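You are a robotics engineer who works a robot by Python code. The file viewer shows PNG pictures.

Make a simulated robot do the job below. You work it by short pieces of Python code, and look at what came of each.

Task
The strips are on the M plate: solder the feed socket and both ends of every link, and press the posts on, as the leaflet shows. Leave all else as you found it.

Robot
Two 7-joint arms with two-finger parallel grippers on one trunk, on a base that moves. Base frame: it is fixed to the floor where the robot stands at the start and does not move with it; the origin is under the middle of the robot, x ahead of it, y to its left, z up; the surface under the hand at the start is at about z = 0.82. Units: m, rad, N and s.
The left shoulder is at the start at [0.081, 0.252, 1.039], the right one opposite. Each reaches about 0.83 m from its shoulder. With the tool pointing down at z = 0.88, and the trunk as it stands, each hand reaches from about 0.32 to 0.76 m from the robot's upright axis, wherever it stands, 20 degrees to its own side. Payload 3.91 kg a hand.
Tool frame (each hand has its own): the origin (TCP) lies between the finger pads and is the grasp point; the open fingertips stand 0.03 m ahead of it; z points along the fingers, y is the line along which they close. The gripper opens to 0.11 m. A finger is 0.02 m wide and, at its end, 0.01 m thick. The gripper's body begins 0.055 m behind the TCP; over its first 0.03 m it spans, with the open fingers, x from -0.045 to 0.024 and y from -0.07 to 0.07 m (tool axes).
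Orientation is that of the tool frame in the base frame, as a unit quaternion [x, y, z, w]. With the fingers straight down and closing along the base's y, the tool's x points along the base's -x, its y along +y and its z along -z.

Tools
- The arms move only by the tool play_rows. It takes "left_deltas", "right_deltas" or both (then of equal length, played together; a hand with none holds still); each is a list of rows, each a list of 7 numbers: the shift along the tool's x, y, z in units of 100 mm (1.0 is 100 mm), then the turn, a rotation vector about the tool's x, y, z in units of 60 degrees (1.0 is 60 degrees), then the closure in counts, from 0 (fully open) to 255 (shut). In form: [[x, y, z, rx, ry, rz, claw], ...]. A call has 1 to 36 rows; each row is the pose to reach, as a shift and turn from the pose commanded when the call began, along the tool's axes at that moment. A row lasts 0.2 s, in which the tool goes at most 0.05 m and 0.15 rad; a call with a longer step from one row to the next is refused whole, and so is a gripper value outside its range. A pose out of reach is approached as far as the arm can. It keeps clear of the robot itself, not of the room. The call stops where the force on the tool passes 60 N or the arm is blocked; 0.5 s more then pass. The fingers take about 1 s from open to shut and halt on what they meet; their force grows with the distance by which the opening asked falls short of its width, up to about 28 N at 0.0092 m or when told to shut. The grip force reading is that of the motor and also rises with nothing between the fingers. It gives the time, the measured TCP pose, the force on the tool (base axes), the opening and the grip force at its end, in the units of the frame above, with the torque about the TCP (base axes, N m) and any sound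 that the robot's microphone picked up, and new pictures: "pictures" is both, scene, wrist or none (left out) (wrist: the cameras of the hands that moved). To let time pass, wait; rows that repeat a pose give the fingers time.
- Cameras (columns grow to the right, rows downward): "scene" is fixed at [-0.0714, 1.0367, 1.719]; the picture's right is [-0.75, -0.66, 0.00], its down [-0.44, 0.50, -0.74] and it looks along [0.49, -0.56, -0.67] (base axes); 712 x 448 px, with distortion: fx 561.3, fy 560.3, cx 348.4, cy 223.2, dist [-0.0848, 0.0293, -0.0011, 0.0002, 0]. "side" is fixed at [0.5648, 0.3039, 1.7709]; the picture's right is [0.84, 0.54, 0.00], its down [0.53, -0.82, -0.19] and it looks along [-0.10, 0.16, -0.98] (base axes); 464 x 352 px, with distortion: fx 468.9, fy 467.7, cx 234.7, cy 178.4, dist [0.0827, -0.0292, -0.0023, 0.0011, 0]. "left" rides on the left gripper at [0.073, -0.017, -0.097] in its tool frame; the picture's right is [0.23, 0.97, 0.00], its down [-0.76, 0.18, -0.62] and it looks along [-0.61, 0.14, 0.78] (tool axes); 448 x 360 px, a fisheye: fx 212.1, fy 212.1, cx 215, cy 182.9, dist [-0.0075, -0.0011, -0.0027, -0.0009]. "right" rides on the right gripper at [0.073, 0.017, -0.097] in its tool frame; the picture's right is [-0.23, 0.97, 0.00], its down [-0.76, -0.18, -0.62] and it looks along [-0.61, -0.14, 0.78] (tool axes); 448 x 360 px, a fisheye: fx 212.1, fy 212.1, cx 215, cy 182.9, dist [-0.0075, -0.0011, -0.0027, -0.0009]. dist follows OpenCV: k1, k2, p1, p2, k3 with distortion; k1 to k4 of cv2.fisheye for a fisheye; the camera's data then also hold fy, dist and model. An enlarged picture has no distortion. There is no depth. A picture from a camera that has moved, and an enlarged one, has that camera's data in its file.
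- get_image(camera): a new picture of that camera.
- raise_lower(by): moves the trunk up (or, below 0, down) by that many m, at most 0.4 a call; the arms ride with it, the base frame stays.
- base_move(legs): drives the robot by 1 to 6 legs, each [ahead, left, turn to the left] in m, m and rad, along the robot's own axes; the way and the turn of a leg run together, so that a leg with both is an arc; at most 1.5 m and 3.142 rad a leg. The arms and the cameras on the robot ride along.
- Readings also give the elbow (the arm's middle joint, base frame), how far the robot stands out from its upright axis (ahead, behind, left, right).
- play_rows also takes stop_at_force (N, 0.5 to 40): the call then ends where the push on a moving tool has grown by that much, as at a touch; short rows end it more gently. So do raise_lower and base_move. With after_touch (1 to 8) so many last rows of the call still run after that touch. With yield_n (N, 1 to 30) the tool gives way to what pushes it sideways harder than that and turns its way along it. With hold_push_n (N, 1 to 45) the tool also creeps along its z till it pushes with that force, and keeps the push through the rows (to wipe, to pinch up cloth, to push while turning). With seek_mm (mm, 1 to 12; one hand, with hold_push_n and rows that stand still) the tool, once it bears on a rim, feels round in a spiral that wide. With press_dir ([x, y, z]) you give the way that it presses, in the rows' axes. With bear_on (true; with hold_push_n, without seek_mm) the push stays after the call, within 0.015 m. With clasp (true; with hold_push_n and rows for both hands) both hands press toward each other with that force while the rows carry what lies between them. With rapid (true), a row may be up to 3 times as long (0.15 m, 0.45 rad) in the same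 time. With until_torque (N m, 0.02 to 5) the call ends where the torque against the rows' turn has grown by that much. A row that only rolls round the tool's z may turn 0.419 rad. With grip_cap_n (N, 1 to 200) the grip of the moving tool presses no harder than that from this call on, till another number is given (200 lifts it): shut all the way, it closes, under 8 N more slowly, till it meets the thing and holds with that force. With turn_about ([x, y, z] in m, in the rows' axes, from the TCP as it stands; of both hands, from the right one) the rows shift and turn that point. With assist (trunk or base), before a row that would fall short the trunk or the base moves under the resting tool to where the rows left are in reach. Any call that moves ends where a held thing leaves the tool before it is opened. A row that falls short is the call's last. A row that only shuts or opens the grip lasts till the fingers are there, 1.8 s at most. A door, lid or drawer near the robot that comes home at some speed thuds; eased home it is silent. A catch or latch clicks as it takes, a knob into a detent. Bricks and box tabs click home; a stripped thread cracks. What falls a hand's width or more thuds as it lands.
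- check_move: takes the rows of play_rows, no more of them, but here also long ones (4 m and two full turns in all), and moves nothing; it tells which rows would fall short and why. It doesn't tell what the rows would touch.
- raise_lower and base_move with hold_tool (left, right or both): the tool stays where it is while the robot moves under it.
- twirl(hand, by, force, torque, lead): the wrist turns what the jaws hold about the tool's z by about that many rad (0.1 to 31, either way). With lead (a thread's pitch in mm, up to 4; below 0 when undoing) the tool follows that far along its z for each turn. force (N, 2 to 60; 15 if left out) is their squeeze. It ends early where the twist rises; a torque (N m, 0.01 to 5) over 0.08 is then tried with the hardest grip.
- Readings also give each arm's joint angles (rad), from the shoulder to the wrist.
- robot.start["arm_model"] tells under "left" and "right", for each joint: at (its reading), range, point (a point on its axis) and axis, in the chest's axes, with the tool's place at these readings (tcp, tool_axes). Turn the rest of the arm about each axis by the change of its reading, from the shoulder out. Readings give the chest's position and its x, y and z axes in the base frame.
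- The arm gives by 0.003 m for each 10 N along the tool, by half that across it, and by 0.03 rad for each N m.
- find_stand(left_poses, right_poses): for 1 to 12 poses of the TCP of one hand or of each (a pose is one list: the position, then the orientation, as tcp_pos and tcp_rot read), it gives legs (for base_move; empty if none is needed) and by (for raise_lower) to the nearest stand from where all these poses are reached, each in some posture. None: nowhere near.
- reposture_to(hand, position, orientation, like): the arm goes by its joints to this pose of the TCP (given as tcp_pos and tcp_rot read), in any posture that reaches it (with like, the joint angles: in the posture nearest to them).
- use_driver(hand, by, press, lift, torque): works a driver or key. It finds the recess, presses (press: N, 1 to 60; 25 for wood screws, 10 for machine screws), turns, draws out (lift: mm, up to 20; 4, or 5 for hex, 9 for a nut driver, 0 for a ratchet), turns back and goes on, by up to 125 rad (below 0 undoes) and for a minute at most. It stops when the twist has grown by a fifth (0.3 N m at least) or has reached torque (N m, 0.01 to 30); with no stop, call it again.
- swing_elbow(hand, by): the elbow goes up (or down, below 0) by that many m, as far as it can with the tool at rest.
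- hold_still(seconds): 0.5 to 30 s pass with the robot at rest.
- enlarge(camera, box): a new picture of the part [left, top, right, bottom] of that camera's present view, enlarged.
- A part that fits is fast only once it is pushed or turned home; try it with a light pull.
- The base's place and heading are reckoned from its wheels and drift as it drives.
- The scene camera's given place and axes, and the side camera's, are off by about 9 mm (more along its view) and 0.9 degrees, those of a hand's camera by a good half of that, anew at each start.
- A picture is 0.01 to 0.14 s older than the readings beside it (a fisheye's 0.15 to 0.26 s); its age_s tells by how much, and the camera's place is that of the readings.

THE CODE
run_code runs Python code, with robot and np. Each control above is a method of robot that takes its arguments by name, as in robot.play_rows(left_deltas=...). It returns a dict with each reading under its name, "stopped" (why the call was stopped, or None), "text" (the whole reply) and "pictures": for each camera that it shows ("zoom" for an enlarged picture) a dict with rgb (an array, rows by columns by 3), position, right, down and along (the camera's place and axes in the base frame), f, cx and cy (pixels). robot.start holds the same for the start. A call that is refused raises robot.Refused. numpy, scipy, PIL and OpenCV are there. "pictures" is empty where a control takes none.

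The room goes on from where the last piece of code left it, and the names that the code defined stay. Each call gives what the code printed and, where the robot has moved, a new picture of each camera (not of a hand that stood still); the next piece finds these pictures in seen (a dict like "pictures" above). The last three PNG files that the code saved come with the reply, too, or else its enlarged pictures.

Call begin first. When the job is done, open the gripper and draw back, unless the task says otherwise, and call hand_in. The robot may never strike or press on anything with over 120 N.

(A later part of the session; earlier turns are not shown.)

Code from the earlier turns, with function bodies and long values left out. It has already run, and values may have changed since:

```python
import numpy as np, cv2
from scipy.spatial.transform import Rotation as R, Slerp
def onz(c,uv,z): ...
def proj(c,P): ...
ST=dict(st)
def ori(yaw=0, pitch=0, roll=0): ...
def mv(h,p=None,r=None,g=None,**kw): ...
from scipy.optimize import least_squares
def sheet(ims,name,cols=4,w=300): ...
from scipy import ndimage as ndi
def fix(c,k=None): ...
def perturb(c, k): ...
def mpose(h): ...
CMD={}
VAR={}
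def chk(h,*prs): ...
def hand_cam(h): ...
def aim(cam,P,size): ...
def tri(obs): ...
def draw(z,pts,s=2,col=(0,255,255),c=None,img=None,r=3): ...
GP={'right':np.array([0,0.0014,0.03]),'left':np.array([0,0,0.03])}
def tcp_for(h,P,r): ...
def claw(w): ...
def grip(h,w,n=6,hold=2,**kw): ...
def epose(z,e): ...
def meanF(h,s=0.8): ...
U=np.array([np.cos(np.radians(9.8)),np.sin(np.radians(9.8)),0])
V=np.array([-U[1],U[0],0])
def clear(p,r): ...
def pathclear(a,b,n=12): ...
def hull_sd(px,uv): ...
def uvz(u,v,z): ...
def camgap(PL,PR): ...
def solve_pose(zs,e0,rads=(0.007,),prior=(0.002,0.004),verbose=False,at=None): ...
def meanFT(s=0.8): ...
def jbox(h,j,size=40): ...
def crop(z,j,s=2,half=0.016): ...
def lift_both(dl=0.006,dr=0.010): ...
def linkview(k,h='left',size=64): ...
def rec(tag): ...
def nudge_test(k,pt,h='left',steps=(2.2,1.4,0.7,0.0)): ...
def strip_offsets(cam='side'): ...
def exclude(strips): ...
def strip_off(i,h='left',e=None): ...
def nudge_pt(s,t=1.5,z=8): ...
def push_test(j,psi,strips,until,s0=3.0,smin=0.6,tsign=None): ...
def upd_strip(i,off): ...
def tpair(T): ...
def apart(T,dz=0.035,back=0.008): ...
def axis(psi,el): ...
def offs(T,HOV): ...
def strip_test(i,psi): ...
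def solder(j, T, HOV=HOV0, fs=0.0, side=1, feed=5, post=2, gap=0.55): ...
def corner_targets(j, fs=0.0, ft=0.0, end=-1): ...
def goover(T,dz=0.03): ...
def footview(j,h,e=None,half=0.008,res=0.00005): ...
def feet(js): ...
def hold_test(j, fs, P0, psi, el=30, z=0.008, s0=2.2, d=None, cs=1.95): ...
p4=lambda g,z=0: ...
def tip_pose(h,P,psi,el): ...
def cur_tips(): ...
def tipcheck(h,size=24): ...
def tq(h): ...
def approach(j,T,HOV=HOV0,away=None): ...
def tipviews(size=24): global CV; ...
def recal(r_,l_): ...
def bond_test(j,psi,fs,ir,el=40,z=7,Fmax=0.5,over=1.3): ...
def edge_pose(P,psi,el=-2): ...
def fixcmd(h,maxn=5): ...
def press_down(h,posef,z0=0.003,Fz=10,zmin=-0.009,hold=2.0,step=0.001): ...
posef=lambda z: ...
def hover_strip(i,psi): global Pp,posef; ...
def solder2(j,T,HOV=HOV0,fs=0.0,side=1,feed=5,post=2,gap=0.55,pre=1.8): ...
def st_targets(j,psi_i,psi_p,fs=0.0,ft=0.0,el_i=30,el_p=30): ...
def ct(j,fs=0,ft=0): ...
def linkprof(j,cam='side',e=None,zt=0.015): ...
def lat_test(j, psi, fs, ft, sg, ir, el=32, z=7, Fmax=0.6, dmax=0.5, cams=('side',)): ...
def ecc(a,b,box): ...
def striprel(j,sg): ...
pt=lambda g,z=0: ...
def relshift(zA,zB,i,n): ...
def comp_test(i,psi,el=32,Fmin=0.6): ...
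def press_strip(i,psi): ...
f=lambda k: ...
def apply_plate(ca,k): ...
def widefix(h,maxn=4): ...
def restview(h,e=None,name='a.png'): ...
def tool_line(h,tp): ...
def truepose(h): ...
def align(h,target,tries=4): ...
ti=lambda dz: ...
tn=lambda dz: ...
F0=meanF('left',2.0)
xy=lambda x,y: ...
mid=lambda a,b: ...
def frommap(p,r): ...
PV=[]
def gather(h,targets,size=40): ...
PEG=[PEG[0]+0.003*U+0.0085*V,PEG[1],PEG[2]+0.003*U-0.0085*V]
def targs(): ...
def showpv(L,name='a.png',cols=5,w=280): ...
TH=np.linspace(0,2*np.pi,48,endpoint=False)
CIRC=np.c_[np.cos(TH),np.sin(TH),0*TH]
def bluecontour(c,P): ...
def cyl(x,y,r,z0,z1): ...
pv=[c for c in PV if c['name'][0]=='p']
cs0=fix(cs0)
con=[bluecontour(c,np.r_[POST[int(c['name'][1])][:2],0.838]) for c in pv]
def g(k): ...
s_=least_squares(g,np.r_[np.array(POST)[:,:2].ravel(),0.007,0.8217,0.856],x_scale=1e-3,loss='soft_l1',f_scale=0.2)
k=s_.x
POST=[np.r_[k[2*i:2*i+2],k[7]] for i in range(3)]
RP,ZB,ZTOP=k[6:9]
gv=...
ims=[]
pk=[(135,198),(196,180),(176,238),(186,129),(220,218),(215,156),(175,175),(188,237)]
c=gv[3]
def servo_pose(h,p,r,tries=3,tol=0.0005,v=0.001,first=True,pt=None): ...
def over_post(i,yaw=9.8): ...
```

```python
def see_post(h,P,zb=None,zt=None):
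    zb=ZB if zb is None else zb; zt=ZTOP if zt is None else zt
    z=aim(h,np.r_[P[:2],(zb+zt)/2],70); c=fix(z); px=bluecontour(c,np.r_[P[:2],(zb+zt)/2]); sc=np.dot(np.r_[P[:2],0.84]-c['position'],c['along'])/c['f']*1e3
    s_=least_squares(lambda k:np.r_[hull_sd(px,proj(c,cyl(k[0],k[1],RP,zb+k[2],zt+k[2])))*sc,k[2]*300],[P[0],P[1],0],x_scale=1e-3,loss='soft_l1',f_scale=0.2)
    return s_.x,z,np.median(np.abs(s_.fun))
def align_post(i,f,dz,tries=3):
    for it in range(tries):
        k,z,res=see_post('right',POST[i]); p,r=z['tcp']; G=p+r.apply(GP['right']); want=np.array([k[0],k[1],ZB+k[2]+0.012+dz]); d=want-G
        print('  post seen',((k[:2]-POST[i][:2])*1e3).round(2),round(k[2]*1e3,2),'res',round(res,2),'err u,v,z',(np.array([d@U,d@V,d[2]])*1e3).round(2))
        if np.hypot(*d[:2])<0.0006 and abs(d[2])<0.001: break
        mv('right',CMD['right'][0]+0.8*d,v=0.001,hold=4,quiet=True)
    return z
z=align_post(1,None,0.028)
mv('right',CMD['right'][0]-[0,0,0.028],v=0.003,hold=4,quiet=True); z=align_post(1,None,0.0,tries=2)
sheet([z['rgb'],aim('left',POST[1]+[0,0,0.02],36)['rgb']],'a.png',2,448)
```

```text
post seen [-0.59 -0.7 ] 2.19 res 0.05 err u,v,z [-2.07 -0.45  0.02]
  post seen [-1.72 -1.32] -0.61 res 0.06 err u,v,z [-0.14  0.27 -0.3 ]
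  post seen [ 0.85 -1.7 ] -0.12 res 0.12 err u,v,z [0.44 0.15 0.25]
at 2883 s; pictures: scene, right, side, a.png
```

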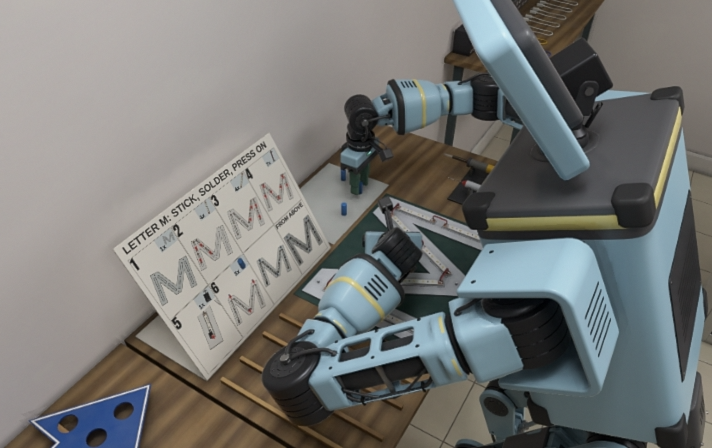

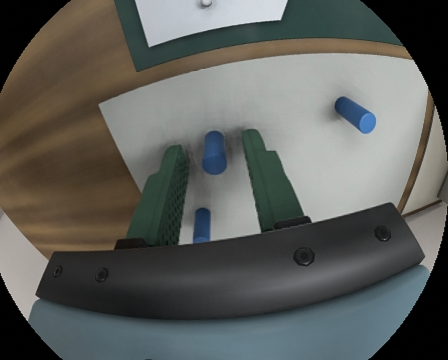

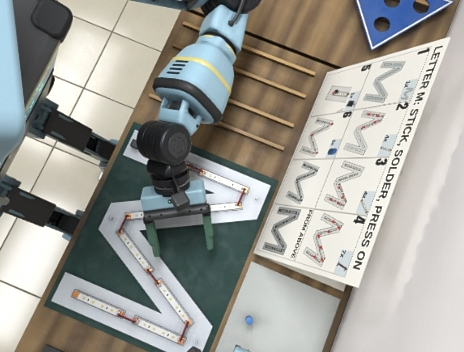

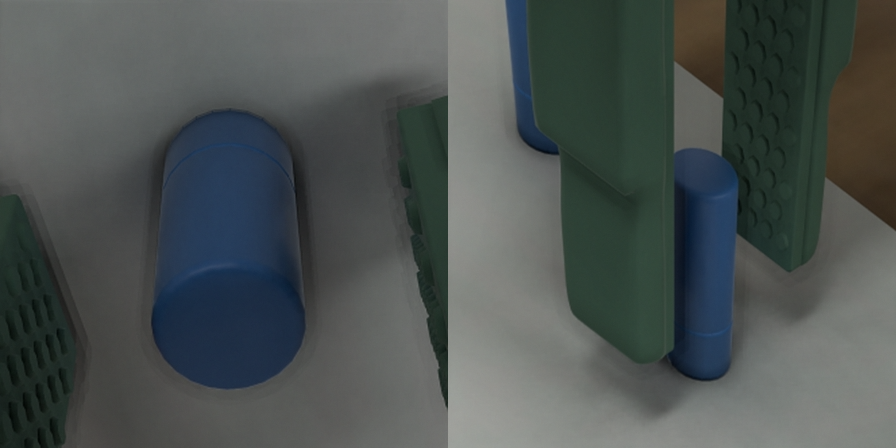

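```python
def take_post():
    grip('right',0.018,6,1,quiet=True); grip('right',0.0,8,3); zg=aim('right',mpose('right')[0]-[0,0,0.026],70)
    mv('right',CMD['right'][0]+[0,0,0.01],v=0.003,quiet=True); mv('right',CMD['right'][0]+[0,0,0.05],v=0.012,hold=3,quiet=True); print(ST['right_opening'],ST['right_grasp_force']); return zg
zg=take_post(); G=mpose('right')[0]-[0,0,0.03]
sheet([zg['rgb'],aim('right',G,70)['rgb'],aim('left',G,36)['rgb']],'a.png',3,448)
```

```text
right t 2887.2 p [0.6722 0.15   0.8668] err [ 0.2 -0.2  0.5] 0.3 F [-0.5, 0.3, -0.5] T [-0.02, 0.04, -0.01] open 0.0129 gf 28.1
0.0129 27.6
at 2890 s; pictures: scene, right, side, a.png
```

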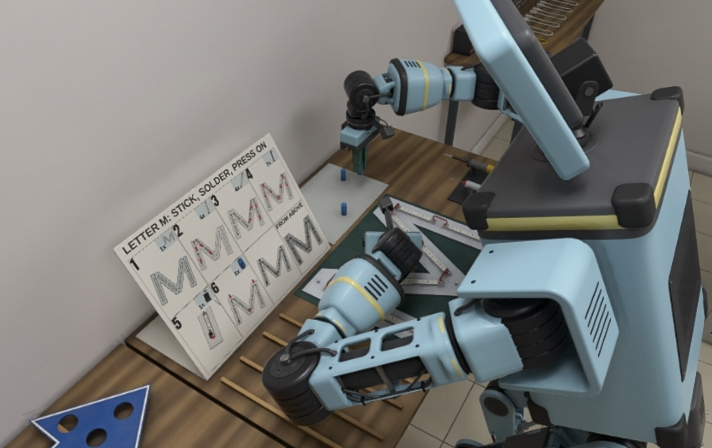

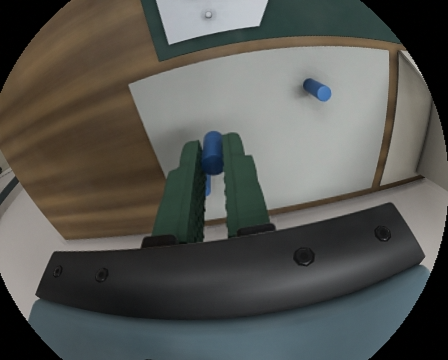

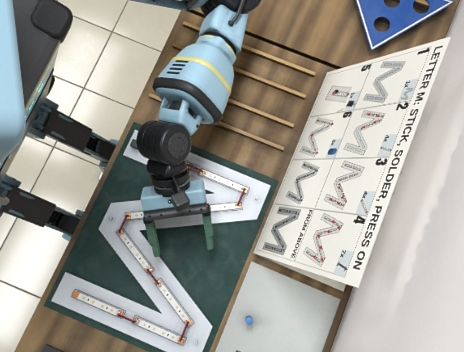

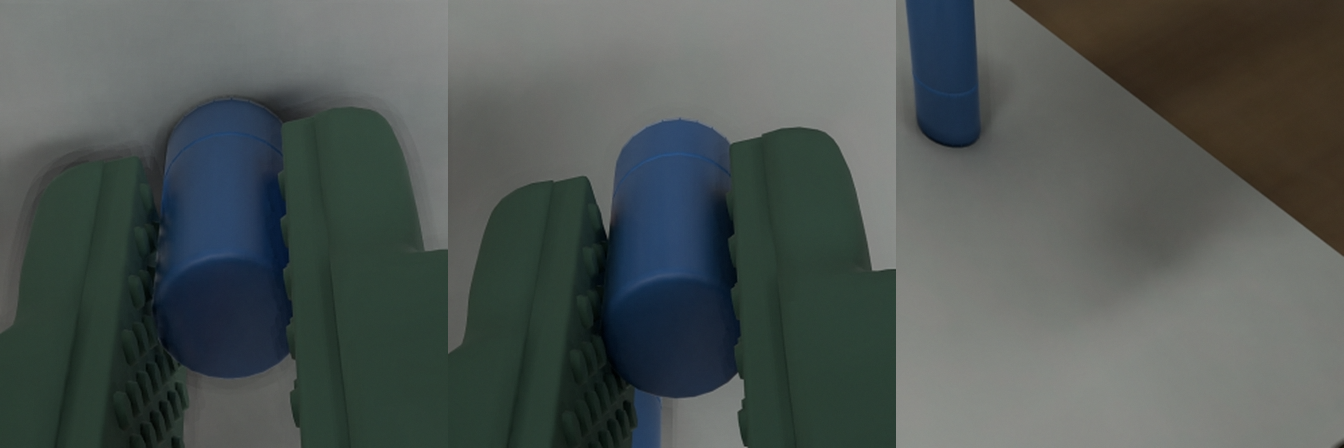

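```python
PB=GP['right']+[-0.0004,0,0.0118]; HP=ZTOP-ZB
def post_pose(i,dz,yaw=9.8,off=np.zeros(3)):
    r=ori(yaw); return PEG[i]+off+[0,0,dz]-r.apply(PB),r
def freecontour(c,P):
    px=bluecontour(c,P); cen=px.mean(0); d=px-cen; d/=np.linalg.norm(d,axis=1)[:,None]; q=px+5*d; im=c['rgb'].astype(float)
    col=np.stack([ndi.map_coordinates(im[...,k],q.T[::-1],order=1,mode='nearest') for k in range(3)],1)
    ok=(col[:,1]-col[:,0]<0.10*col.mean(1))&(col.mean(1)>70)&(px.min(1)>2)&(px.max(1)<445); return px[ok]
def fit_held(i,tp,e,cams=('right','left'),name='a.png'):
    B0=tp[0]+tp[1].apply(PB); up_=-tp[1].apply([0,0,1]); views=[]
    for h in cams:
        if h=='right': e_=e
        elif h=='left': e_=solve_pose(collect_w('left',5),np.zeros(6),prior=(0.002,0.004))[0]
        Pc=B0+0.003*up_; d=np.linalg.norm(fix(hand_cam(h))['position']-Pc); z=aim(h,Pc,max(24,0.034/d*212*(1.3 if h=='right' else 1))); c=perturb(fix(z),e_); views.append((c,freecontour(c,Pc+0.004*up_)))
    body=lambda B:np.vstack([B+RP*CIRC,B+HP*up_+RP*CIRC])
    def g(k): return np.concatenate([hull_sd(px,proj(c,body(B0+k)))*np.dot(B0-c['position'],c['along'])/c['f']*1e3 for c,px in views]+[k*300])
    s_=least_squares(g,np.zeros(3),x_scale=1e-3,loss='soft_l1',f_scale=0.15); B=B0+s_.x; d=B-PEG[i]
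    print('  held post: vs model',(s_.x*1e3).round(2),'res',np.median(np.abs(s_.fun)).round(2),'vs peg top u,v,z',(np.array([d@U,d@V,d[2]])*1e3).round(2))
    ims=[]
    for c,px in views:
        im=draw(c,np.vstack([B+RP*CIRC[::2],PEG[i]+0.0015*CIRC[::4]]),c=c,r=1)
        for p in px: cv2.circle(im,tuple((p*2+0.5).astype(int)),1,(255,0,0),-1)
        ims.append(im)
    sheet(ims,name,2,600); return B
mv('right',*post_pose(2,0.045),v=0.012,quiet=True); mv('right',*post_pose(2,0.012),v=0.004,hold=3,quiet=True); servo_pose('right',*post_pose(2,0.012),tries=1,first=False,pt=PB,tol=0)
e,tp=servo_pose('right',*post_pose(2,0.005),tries=2,pt=PB); B=fit_held(2,tp,e)
```

```text
err u,v,z [-2.12 -0.82  0.81] rot [-0.22 -0.08 -0.31] n 10 sd [0.03 0.05 0.19]
   err u,v,z [-0.31 -0.03 -0.34] rot [-0.16 -0.02 -0.32] n 10 sd [0.02 0.04 0.19]
  held post: vs model [-0.43 -0.31  1.18] res 0.11 vs peg top u,v,z [-0.16 -0.2   6.53]
at 2897 s; pictures: scene, right, side, a.png
```

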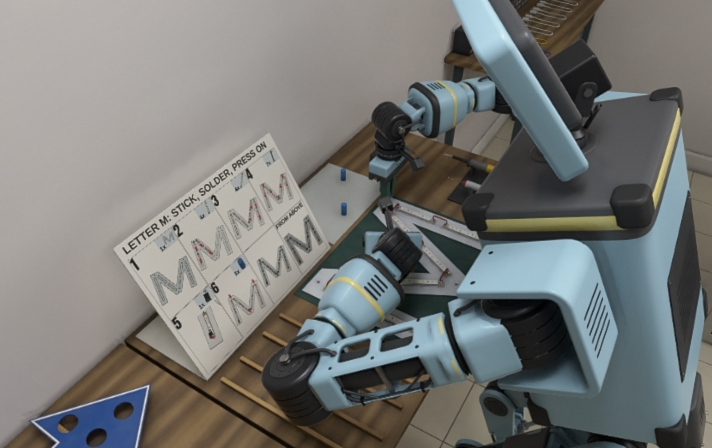

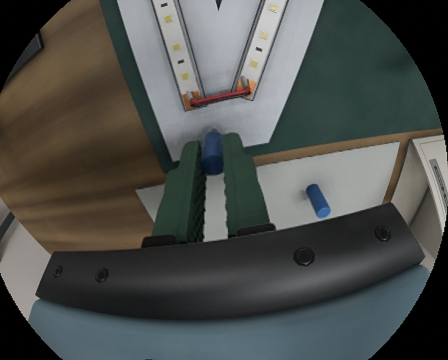

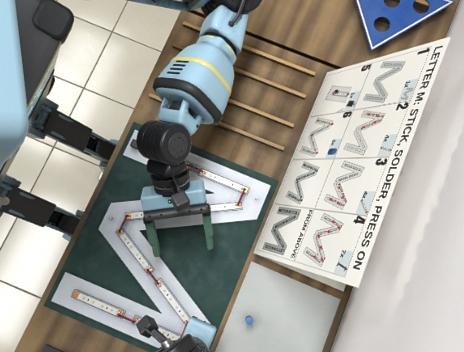

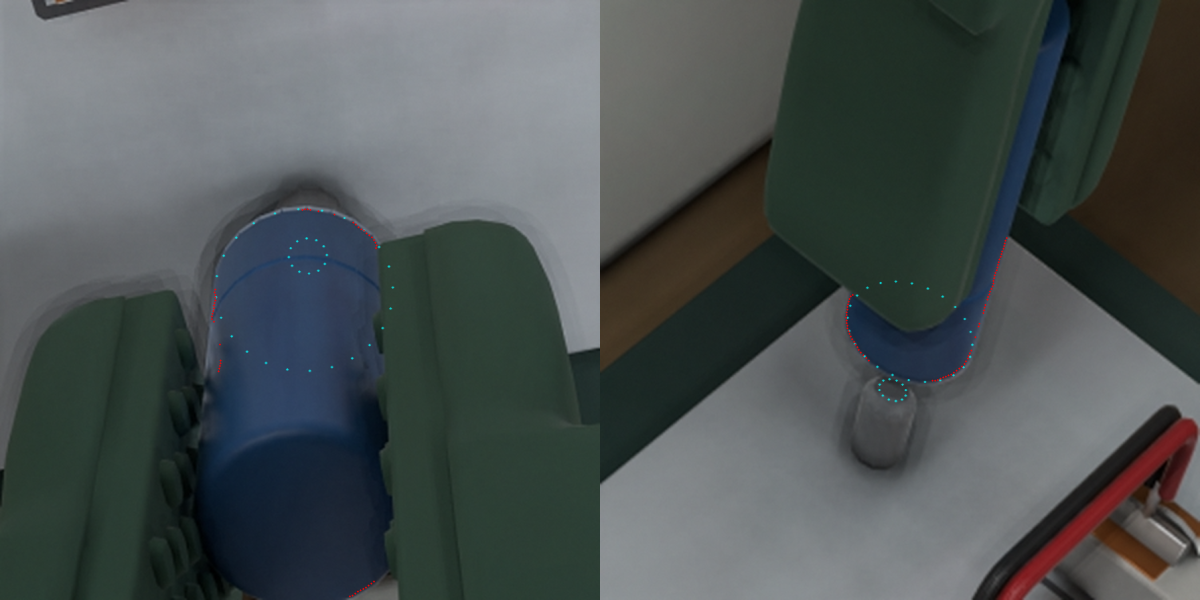

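```python
PB=tp[1].inv().apply(B-tp[0]); print(PB)
def depth(i):
    zs=collect_w('right',4); e=solve_pose(zs,np.zeros(6),prior=(0.002,0.003))[0]; tp=epose(zs[0],e); d=tp[0]+tp[1].apply(PB)-PEG[i]; return np.array([d@U,d@V,d[2]])*1e3,e,tp
def lower_on(i,yaw=9.8,Fstop=6,zs=(0.001,0,-0.001,-0.002,-0.003,-0.004,-0.005,-0.006,-0.007,-0.008,-0.009)):
    global F0
    servo_pose('right',*post_pose(i,0.002,yaw),tries=3,pt=PB,tol=0.0004); F0=meanF('right',1.5)
    for dz in zs:
        r=mv('right',*post_pose(i,dz,yaw),v=0.0005,nmin=2,hold=2,quiet=True,allow=True); F=np.array(ST['right_ft_force'])-F0; d,e,tp=depth(i)
        print('  cmd',round(dz*1e3,1),'at',d.round(2),'F',np.round([F@U,F@V,F[2]],1))
        if F[2]>Fstop: break
    return dz
dz=lower_on(2); d,e,tp=depth(2); sheet([aim('right',PEG[2],70)['rgb'],aim('left',PEG[2],36)['rgb']],'a.png',2,448)
```

```text
[0.0012 0.0001 0.0413]
   err u,v,z [-0.54 -0.19 -0.11] rot [-0.19 -0.   -0.32] n 10 sd [0.02 0.04 0.18]
   err u,v,z [ 0.3   0.39 -0.21] rot [-0.19 -0.06  0.2 ] n 10 sd [0.02 0.04 0.18]
   err u,v,z [ 0.3   0.38 -0.23] rot [-0.19 -0.07  0.2 ] n 10 sd [0.02 0.04 0.18]
  cmd 1.0 at [0.08 1.3  1.01] F [-0.2 -0.2  0.5]
  cmd 0.0 at [-0.07  1.12 -0.07] F [-0.4 -0.2 -0.1]
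  cmd -1.0 at [ 0.47  0.28 -1.07] F [ 0.3 -0.5  0.3]
  cmd -2.0 at [ 0.42  0.26 -2.12] F [-0.1 -0.1 -0.2]
  cmd -3.0 at [ 0.38  0.31 -3.13] F [-0.2 -0.1 -0.4]
  cmd -4.0 at [ 0.38  0.32 -4.22] F [-0.  -0.3  0.1]
  cmd -5.0 at [ 0.33  0.31 -5.26] F [-0.6 -0.5 -0.7]
  cmd -6.0 at [ 0.32  0.33 -6.25] F [-0.6 -0.   0. ]
>> heard: snap
  cmd -7.0 at [ 0.06  0.05 -6.71] F [-0.5 -0.5  2.4]
  cmd -8.0 at [ 0.06  0.05 -6.73] F [-0.4 -1.2  4.7]
  cmd -9.0 at [ 0.06  0.06 -6.71] F [-1.1 -0.6  6.7]
at 2915 s; pictures: scene, right, side, a.png
```

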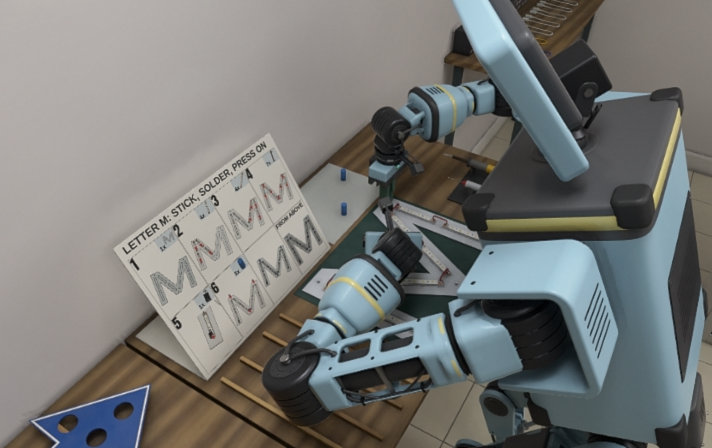

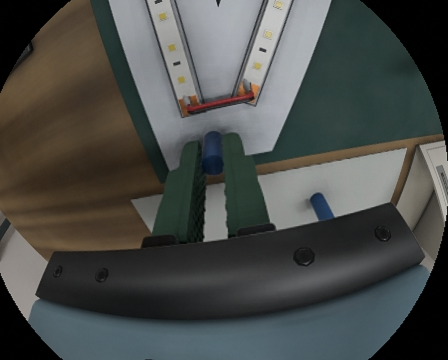

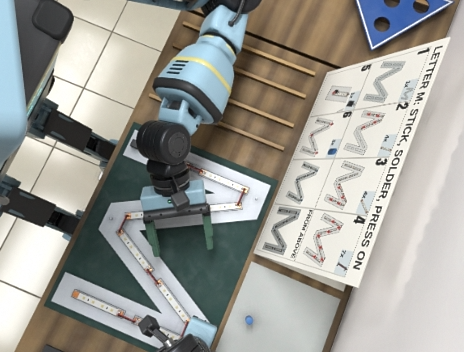

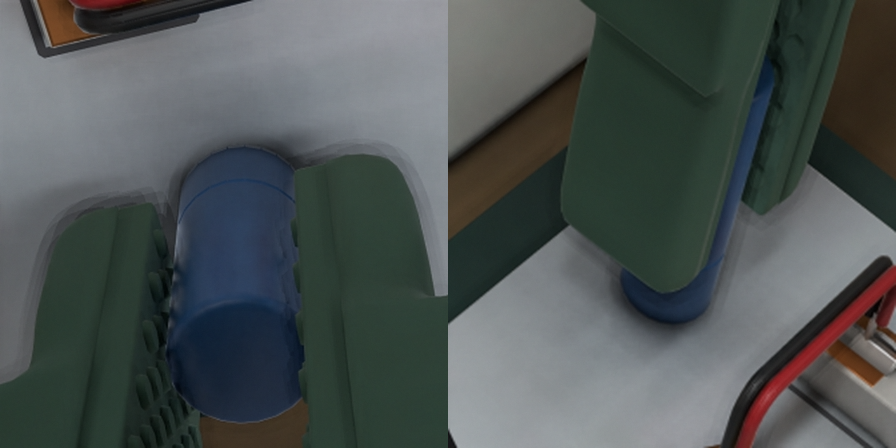

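```python
def pull_release(i,yaw=9.8):
    for dz in (-0.008,-0.007,-0.0065,-0.006,-0.0055,-0.005):
        mv('right',*post_pose(i,dz,yaw),v=0.0005,nmin=2,hold=2,quiet=True,allow=True); F=meanF('right',1.5)-F0; d,e,tp=depth(i)
        print('  cmd',round(dz*1e3,1),'at',d.round(2),'F',np.round([F@U,F@V,F[2]],1))
        if F[2]<-0.7 or d[2]>-6.0: break
    for dz in (-0.007,-0.008,-0.009,-0.008):
        mv('right',*post_pose(i,dz,yaw),v=0.0005,nmin=2,hold=2,quiet=True,allow=True); F=np.array(ST['right_ft_force'])-F0; print('  cmd',round(dz*1e3,1),'F',np.round([F@U,F@V,F[2]],1))
    grip('right',0.030,6,3,quiet=True); mv('right',CMD['right'][0]+[0,0,0.03],v=0.004,quiet=True); mv('right',CMD['right'][0]+[0,0,0.03],v=0.012,hold=3,quiet=True)
pull_release(2); sheet([aim('right',PEG[2],70)['rgb'],aim('left',PEG[2]+[0,0,0.005],36)['rgb']],'a.png',2,448)
```

```text
cmd -8.0 at [ 0.07  0.07 -6.71] F [-0.7 -0.6  4.3]
  cmd -7.0 at [ 0.06  0.08 -6.74] F [ 0.6 -2.2  2.8]
  cmd -6.5 at [ 0.06  0.07 -6.74] F [ 0.  -0.3 -0.1]
  cmd -6.0 at [ 0.06  0.07 -6.72] F [-0.2  0.2  0. ]
  cmd -5.5 at [ 0.06  0.07 -6.68] F [-0.6  0.4 -2.2]
  cmd -7.0 F [ 0.2 -0.7  1.8]
  cmd -8.0 F [0.  0.1 5. ]
  cmd -9.0 F [-1.5 -0.1  7.4]
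  cmd -8.0 F [ 0.3 -2.6  3.4]
at 2938 s; pictures: scene, right, side, a.png
```

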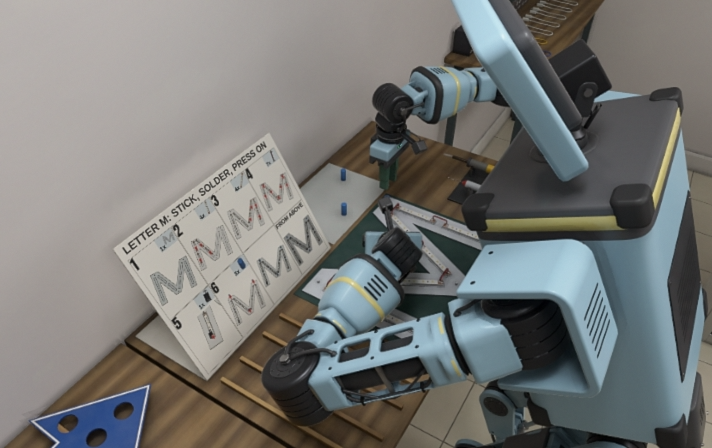

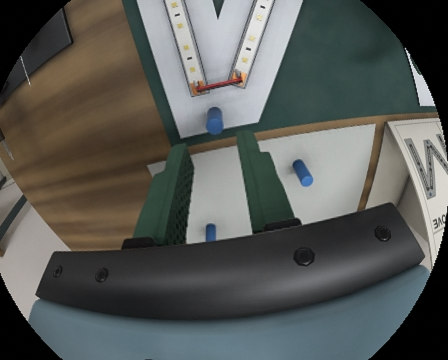

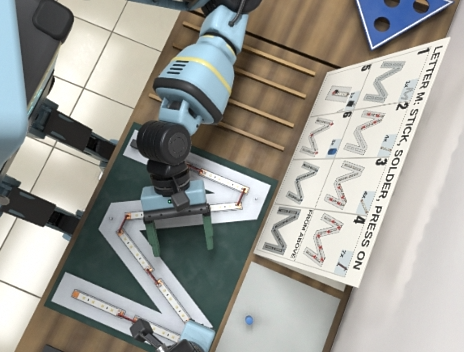

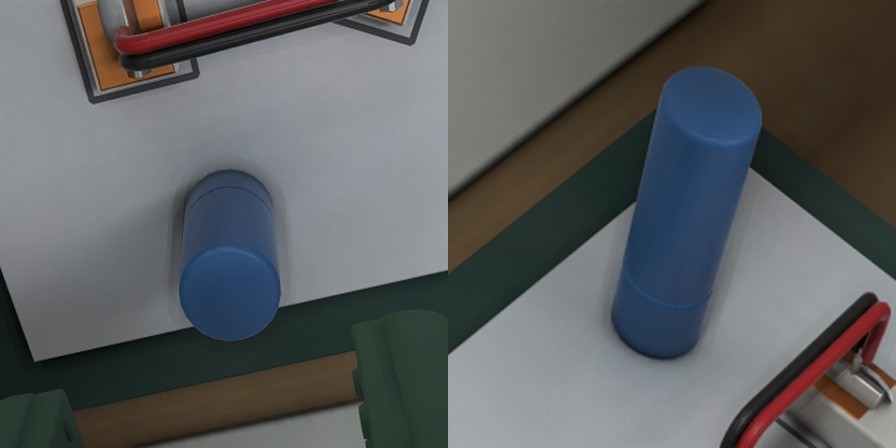

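```python
pl=(uvz(0.45,0.48,0.91),ori(180-32,-50)); print(chk('left',(uvz(0.45,0.30,0.96),ori(180-40,-50)),pl),clear(*pl))
mv('left',uvz(0.45,0.30,0.96),ori(180-40,-50),g=claw(0.07),v=0.015,quiet=True); mv('left',*pl,v=0.02,quiet=True)
def over_post(i,yaw=9.8):
    r=ori(yaw); f=lambda dz:(tcp_for('right',np.r_[POST[i][:2],ZB+0.012+dz],r),r)
    pc=pathclear(CMD['right'],f(0.06)); print('clear',pc,clear(*f(0))); assert pc[0]>0.02 and pc[1]>0.02
    mv('right',*f(0.06),g=claw(0.036),v=0.015,w=0.1,quiet=True); mv('right',*f(0.028),v=0.005,hold=4,quiet=True)
    align_post(i,None,0.028); mv('right',CMD['right'][0]-[0,0,0.028],v=0.003,hold=4,quiet=True); return align_post(i,None,0.0,tries=3)
z=over_post(2); sheet([z['rgb']],'a.png',1,448)
```

```text
left hand would fall short: row 1, 2 (row 1: joint 4 at its end (1 is at the shoulder); short by 0.031 m and 0.052 rad; the last pose is in reach with the trunk moved by 0.05 m; with assist the robot looks for a place from which the rows are in reach) (np.float64(0.376), np.float64(0.21), np.float64(-0.402))
NOTE off by [ 17.1 -18.7 -17.3]
>> left hand out of reach, approached as far as the arm can: row 6 (row 6: joint 4 at its end (1 is at the shoulder); short by 0.01 m and 0.017 rad)
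Traceback (most recent call last):
  File "code210", line 2, in <module>
    mv('left',uvz(0.45,0.30,0.96),ori(180-40,-50),g=claw(0.07),v=0.015,quiet=True); mv('left',*pl,v=0.02,quiet=True)
    ~~^^^^^^^^^^^^^^^^^^^^^^^^^^^^^^^^^^^^^^^^^^^^^^^^^^^^^^^^^^^^^^^^^^^^^^^^^^^^
  File "code7", line 53, in mv
    return move(L=(p,r,g),**kw) if h=='left' else move(Rt=(p,r,g),**kw)
           ~~~~^^^^^^^^^^^^^^^^
  File "code23", line 50, in move
    r=play({h:P[i:i+36] for h,P in paths.items()},**kw)
  File "code41", line 11, in play
    raise Stop('out of reach')
Stop: out of reach
at 2940 s; pictures: scene, left, side
```

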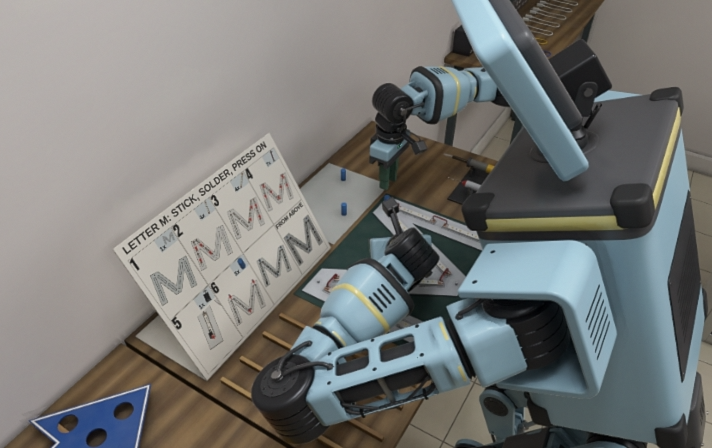

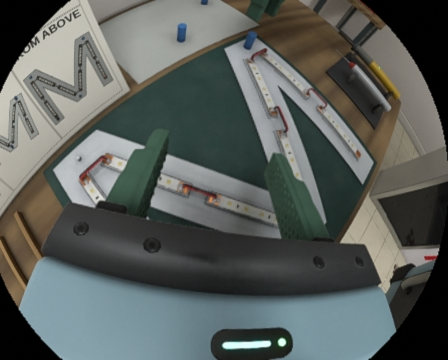

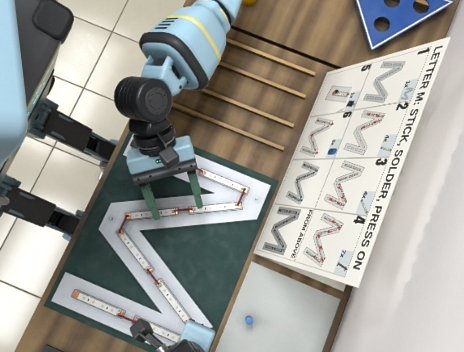

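```python
via=(uvz(0.51,0.33,0.95),ori(180-62,-42)); pl=(uvz(0.52,0.53,0.92),ori(180-62,-45)); t=chk('left',via,pl); print(t,clear(*via),clear(*pl)); assert 'every' in t
mv('left',*via,g=claw(0.07),v=0.015,quiet=True); mv('left',*pl,v=0.02,quiet=True)
def over_post(i,yaw=9.8):
    r=ori(yaw); f=lambda dz:(tcp_for('right',np.r_[POST[i][:2],ZB+0.012+dz],r),r)
    pc=pathclear(CMD['right'],f(0.06)); print('clear',pc,clear(*f(0))); assert pc[0]>0.02 and pc[1]>0.02
    mv('right',*f(0.06),g=claw(0.036),v=0.015,w=0.1,quiet=True); mv('right',*f(0.028),v=0.005,hold=4,quiet=True)
    align_post(i,None,0.028); mv('right',CMD['right'][0]-[0,0,0.028],v=0.003,hold=4,quiet=True); return align_post(i,None,0.0,tries=3)
z=over_post(2); sheet([z['rgb']],'a.png',1,448)
```

```text
every row is in reach (np.float64(0.282), np.float64(0.141), np.float64(-0.277)) (np.float64(0.273), np.float64(0.116), np.float64(-0.483))
clear [0.043 0.141 0.127] (np.float64(0.043), np.float64(0.167), np.float64(0.167))
  post seen [-0.69 -0.51] -0.56 res 0.05 err u,v,z [-0.72 -0.67 -0.02]
  post seen [-0.75 -0.45] -0.69 res 0.05 err u,v,z [-0.78 -0.59 -0.16]
  post seen [-1.49 -0.39] -0.07 res 0.05 err u,v,z [ 0.12 -0.14 -0.35]
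  post seen [-0.27 -1.57] 0.55 res 0.12 err u,v,z [ 0.67  0.08 -1.07]
  post seen [-1.41 -1.22] -0.27 res 0.11 err u,v,z [-0.23 -0.47 -0.02]
at 2956 s; pictures: scene, right, left, side, a.png
```

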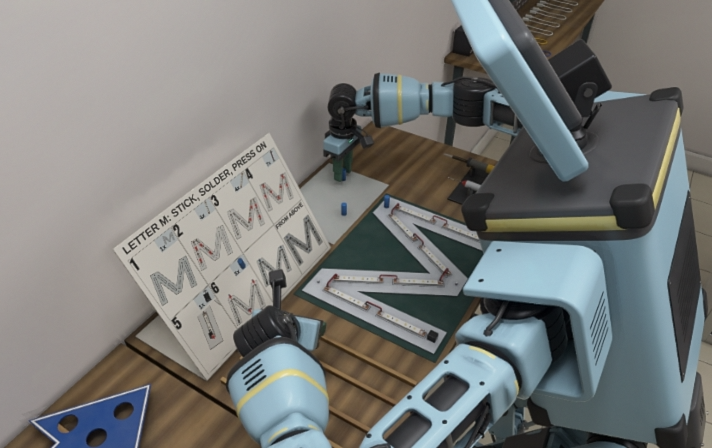

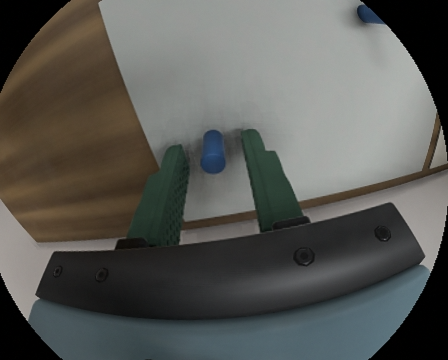

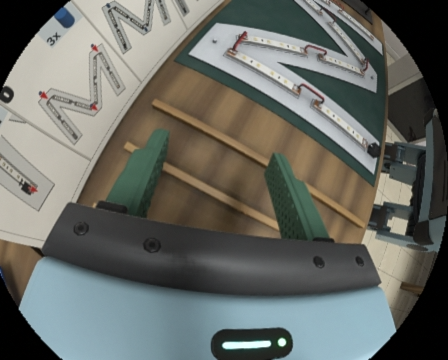

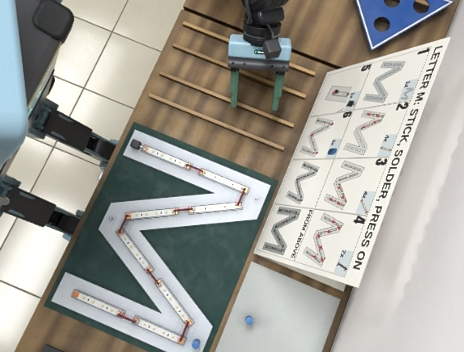

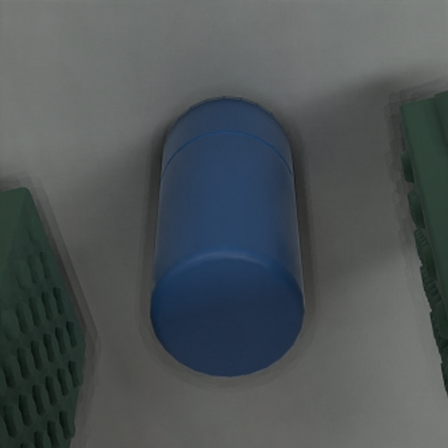

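```python
take_post(); PB=GP['right']+[0.0006,-0.0002,0.0108]
via=(uvz(0.57,0.12,0.935),ori(9.8)); v2=(uvz(0.575,0.35,0.93),ori(9.8)); t=chk('right',via,v2,post_pose(0,0.04),post_pose(0,-0.007)); print(t,pathclear(CMD['right'],via),pathclear(via,v2),pathclear(v2,post_pose(0,0.04)),camgap(CMD['left'],v2)); assert 'every' in t
mv('right',*via,v=0.015,quiet=True); mv('right',*v2,v=0.015,quiet=True)
mv('right',*post_pose(0,0.04),v=0.008,quiet=True); mv('right',*post_pose(0,0.014),v=0.004,hold=3,quiet=True); servo_pose('right',*post_pose(0,0.014),tries=1,first=False,pt=PB,tol=0)
e,tp=servo_pose('right',*post_pose(0,0.005),tries=2,pt=PB); B=fit_held(0,tp,e)
```

```text
right t 2961.2 p [0.742  0.1362 0.8653] err [-0.2  1.4 -0.2] 0.3 F [0.7, 0.0, 0.1] T [0.01, 0.03, 0.02] open 0.0126 gf 28.1
0.0126 27.8
every row is in reach [0.051 0.103 0.055] [ 0.223  0.096 -0.175] [ 0.196  0.064 -0.179] 0.1896901567205741
   err u,v,z [-0.56 -1.57  0.46] rot [ 0.02 -0.19  0.17] n 13 sd [0.02 0.02 0.09]
   err u,v,z [-0.16  0.51 -0.05] rot [ 0.04 -0.19  0.16] n 11 sd [0.02 0.02 0.14]
   err u,v,z [ 0.35 -0.03  0.1 ] rot [-0.16  0.09  0.14] n 11 sd [0.02 0.02 0.15]
  held post: vs model [-0.12 -0.11  0.81] res 0.04 vs peg top u,v,z [-0.48 -0.05  5.71]
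at 2979 s; pictures: scene, right, side, a.png
```

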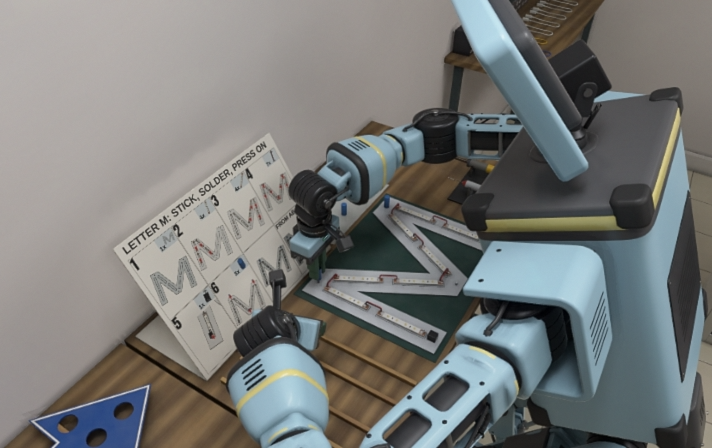

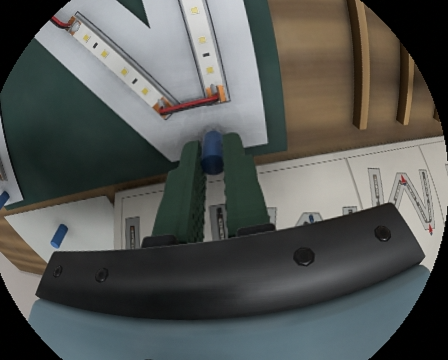

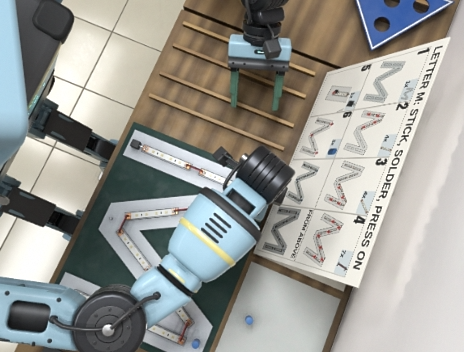

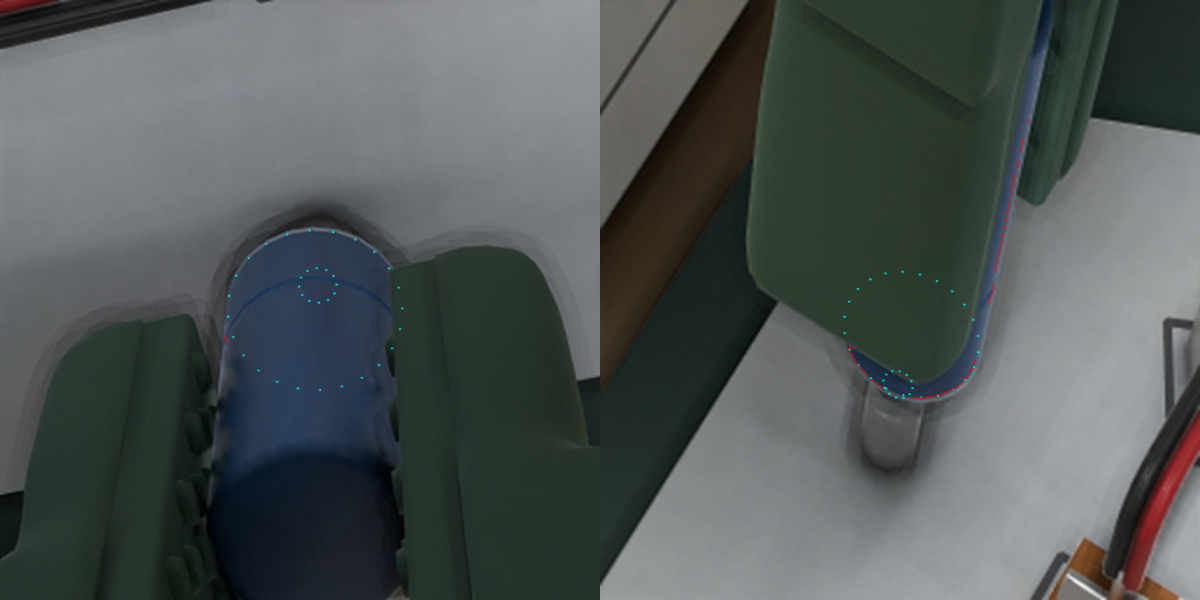

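```python
PB=tp[1].inv().apply(B-tp[0]); print(PB)
dz=lower_on(0); sheet([aim('right',PEG[0],70)['rgb'],aim('left',PEG[0],36)['rgb']],'a.png',2,448)
```

```text
[0.0018 0.     0.0407]
   err u,v,z [ 0.85 -0.37 -0.97] rot [-0.27  0.17  0.17] n 11 sd [0.02 0.02 0.13]
   err u,v,z [0.14 0.23 0.08] rot [-0.06 -0.09 -0.19] n 10 sd [0.02 0.03 0.13]
  cmd 1.0 at [-0.17 -0.17  0.88] F [0.5 0.3 0.3]
  cmd 0.0 at [-0.21 -0.1  -0.13] F [ 0.   0.7 -0.3]
  cmd -1.0 at [ 0.49  0.47 -1.04] F [1.  0.7 0.4]
  cmd -2.0 at [ 0.44  0.35 -2.04] F [0.4 0.1 0.6]
  cmd -3.0 at [ 0.41  0.36 -3.12] F [ 0.6  0.2 -0.3]
  cmd -4.0 at [ 0.43  0.31 -4.13] F [0.  0.7 0.2]
  cmd -5.0 at [-0.31 -0.21 -5.17] F [ 0.7 -0.2 -0.7]
  cmd -6.0 at [-0.31 -0.22 -6.27] F [ 0.3 -0.5  0.5]
>> heard: snap
  cmd -7.0 at [ 0.05  0.06 -6.98] F [1.6 1.  1.1]
  cmd -8.0 at [ 0.05  0.06 -6.99] F [ 0.9 -0.1  2.2]
  cmd -9.0 at [ 0.05  0.06 -6.99] F [ 1.3 -0.8  5.2]
at 2996 s; pictures: scene, right, side, a.png
```

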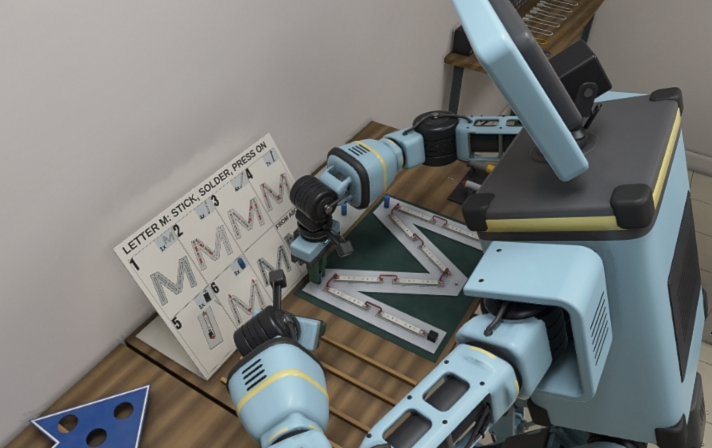

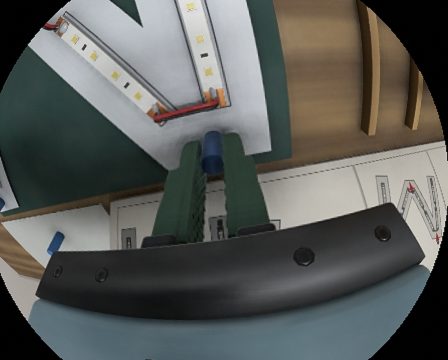

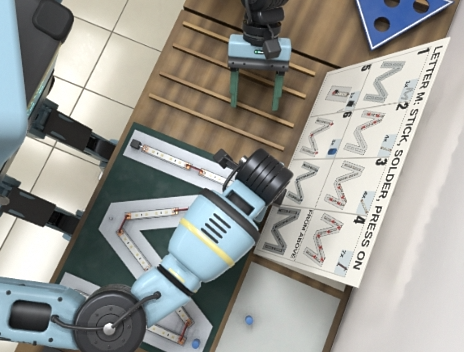

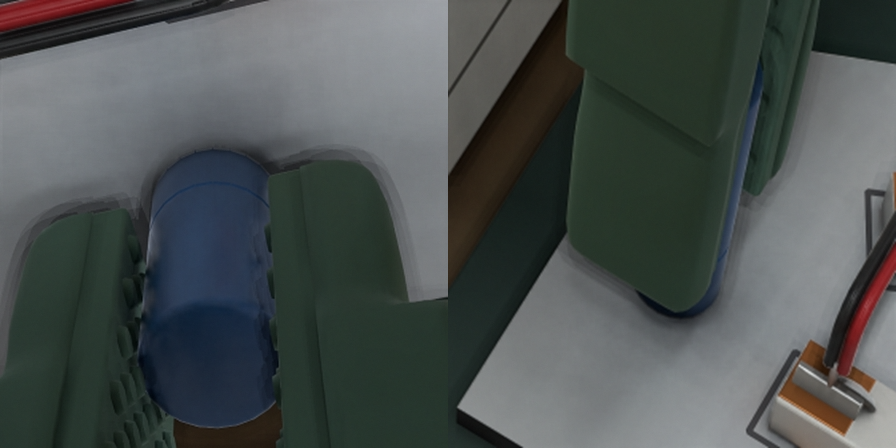

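```python
pull_release(0); zA=aim('left',PEG[0]+[0,0,0.005],36)
mv('right',uvz(0.575,0.35,0.935),ori(9.8),v=0.01,quiet=True); mv('right',uvz(0.58,0.12,0.935),ori(9.8),v=0.018,quiet=True)
z=over_post(0); sheet([zA['rgb'],z['rgb']],'a.png',2,448)
print(chk('right',(uvz(0.58,0.12,0.935),ori(9.8)),(uvz(0.48,0.15,0.935),ori(-80)),post_pose(1,0.05,-170.2),post_pose(1,-0.008,-170.2)))
```

```text
cmd -8.0 at [ 0.05  0.06 -6.99] F [ 0.9 -0.4  4.6]
  cmd -7.0 at [ 0.05  0.06 -7.  ] F [ 0.6 -0.   2.6]
  cmd -6.5 at [ 0.05  0.05 -6.98] F [ 0.3  0.  -0.1]
  cmd -6.0 at [ 0.05  0.06 -6.97] F [ 0.2  0.1 -1.9]
  cmd -7.0 F [ 0.5 -0.9 -0.1]
  cmd -8.0 F [0.7 0.1 2.6]
  cmd -9.0 F [-0.  -0.9  4.7]
  cmd -8.0 F [ 0.4 -0.7  1.6]
clear [0.12  0.048 0.047] (np.float64(0.12), np.float64(0.047), np.float64(0.047))
  post seen [-0.03 -1.34] 0.67 res 0.06 err u,v,z [-1.61 -1.09  0.94]
  post seen [-0.71 -2.17] -1.12 res 0.06 err u,v,z [ 0.04 -0.17 -0.46]
  post seen [-0.9  -1.68] -0.63 res 0.1 err u,v,z [ 0.49 -0.04 -1.07]
  post seen [-0.23 -1.43] -0.72 res 0.11 err u,v,z [ 0.51 -0.04 -0.14]
every row is in reach
at 3031 s; pictures: scene, right, side, a.png
```

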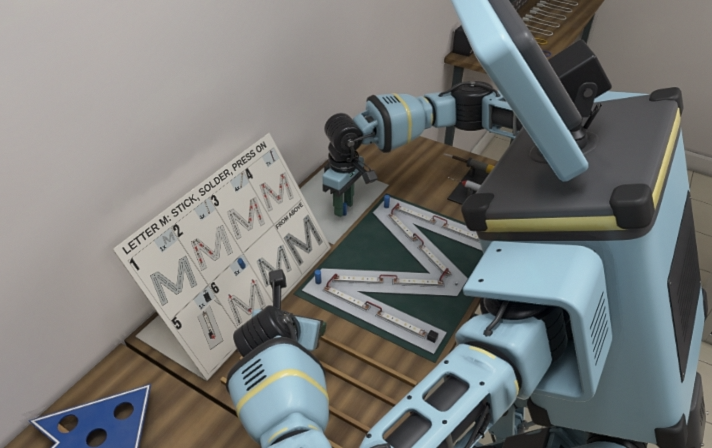

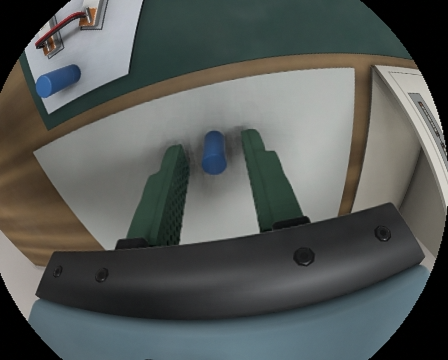

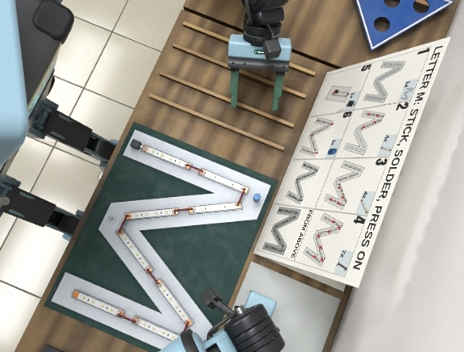

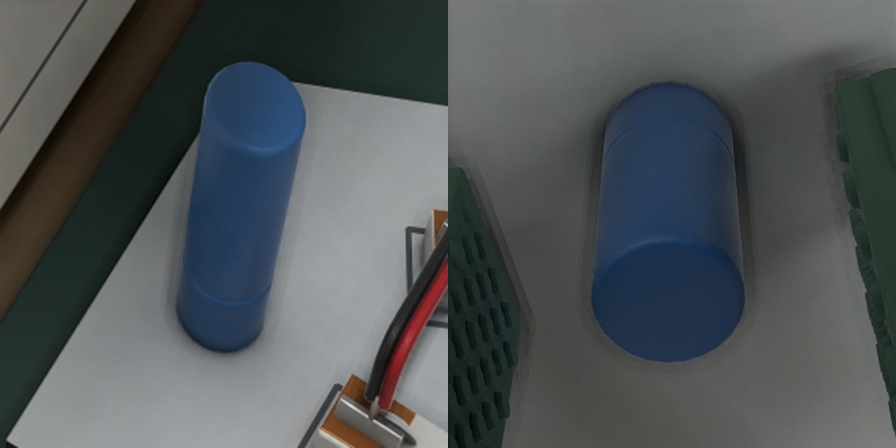

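```python
take_post(); PB=GP['right']+[0.0000,-0.0002,0.0108]; YW=-170.2
pl=(uvz(0.47,0.43,0.925),ori(180-105,-42)); t=chk('left',pl); print(t,pathclear(CMD['left'],pl)); assert 'every' in t
mv('right',uvz(0.57,0.13,0.94),ori(9.8),v=0.015,quiet=True); mv('left',*pl,v=0.015,w=0.08,quiet=True)
mv('right',uvz(0.48,0.15,0.94),ori(-80),v=0.015,w=0.1,quiet=True); mv('right',*post_pose(1,0.06,YW),v=0.015,w=0.1,quiet=True)
mv('right',*post_pose(1,0.03,YW),v=0.005,hold=3,quiet=True); servo_pose('right',*post_pose(1,0.03,YW),tries=1,first=False,pt=PB,tol=0)
mv('right',*post_pose(1,0.012,YW),v=0.003,hold=3,quiet=True); servo_pose('right',*post_pose(1,0.012,YW),tries=1,first=False,pt=PB,tol=0)
e,tp=servo_pose('right',*post_pose(1,0.006,YW),tries=2,pt=PB); B=fit_held(1,tp,e)
```

```text
right t 3034.9 p [0.6444 0.2401 0.8652] err [-1.8  0.3 -0.3] 0.0 F [-1.3, -0.3, 0.3] T [-0.01, 0.01, -0.02] open 0.013 gf 27.6
0.013 28.2
every row is in reach [ 0.265  0.114 -0.48 ]
   err u,v,z [-0.41  0.39 -0.29] rot [-0.14  0.18 -0.11] n 20 sd [0.02 0.02 0.03]
   err u,v,z [ 0.15 -0.18 -0.37] rot [-0.15  0.29 -0.1 ] n 15 sd [0.01 0.02 0.04]
   err u,v,z [-0.49 -0.52 -0.46] rot [ 0.13 -0.05 -0.1 ] n 13 sd [0.01 0.02 0.04]
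   err u,v,z [ 0.35 -0.05  0.5 ] rot [ 0.13 -0.05 -0.09] n 14 sd [0.01 0.02 0.04]
  held post: vs model [ 0.22 -0.1  -0.72] res 0.06 vs peg top u,v,z [-0.16 -0.08  4.78]
at 3057 s; pictures: scene, right, left, side, a.png
```

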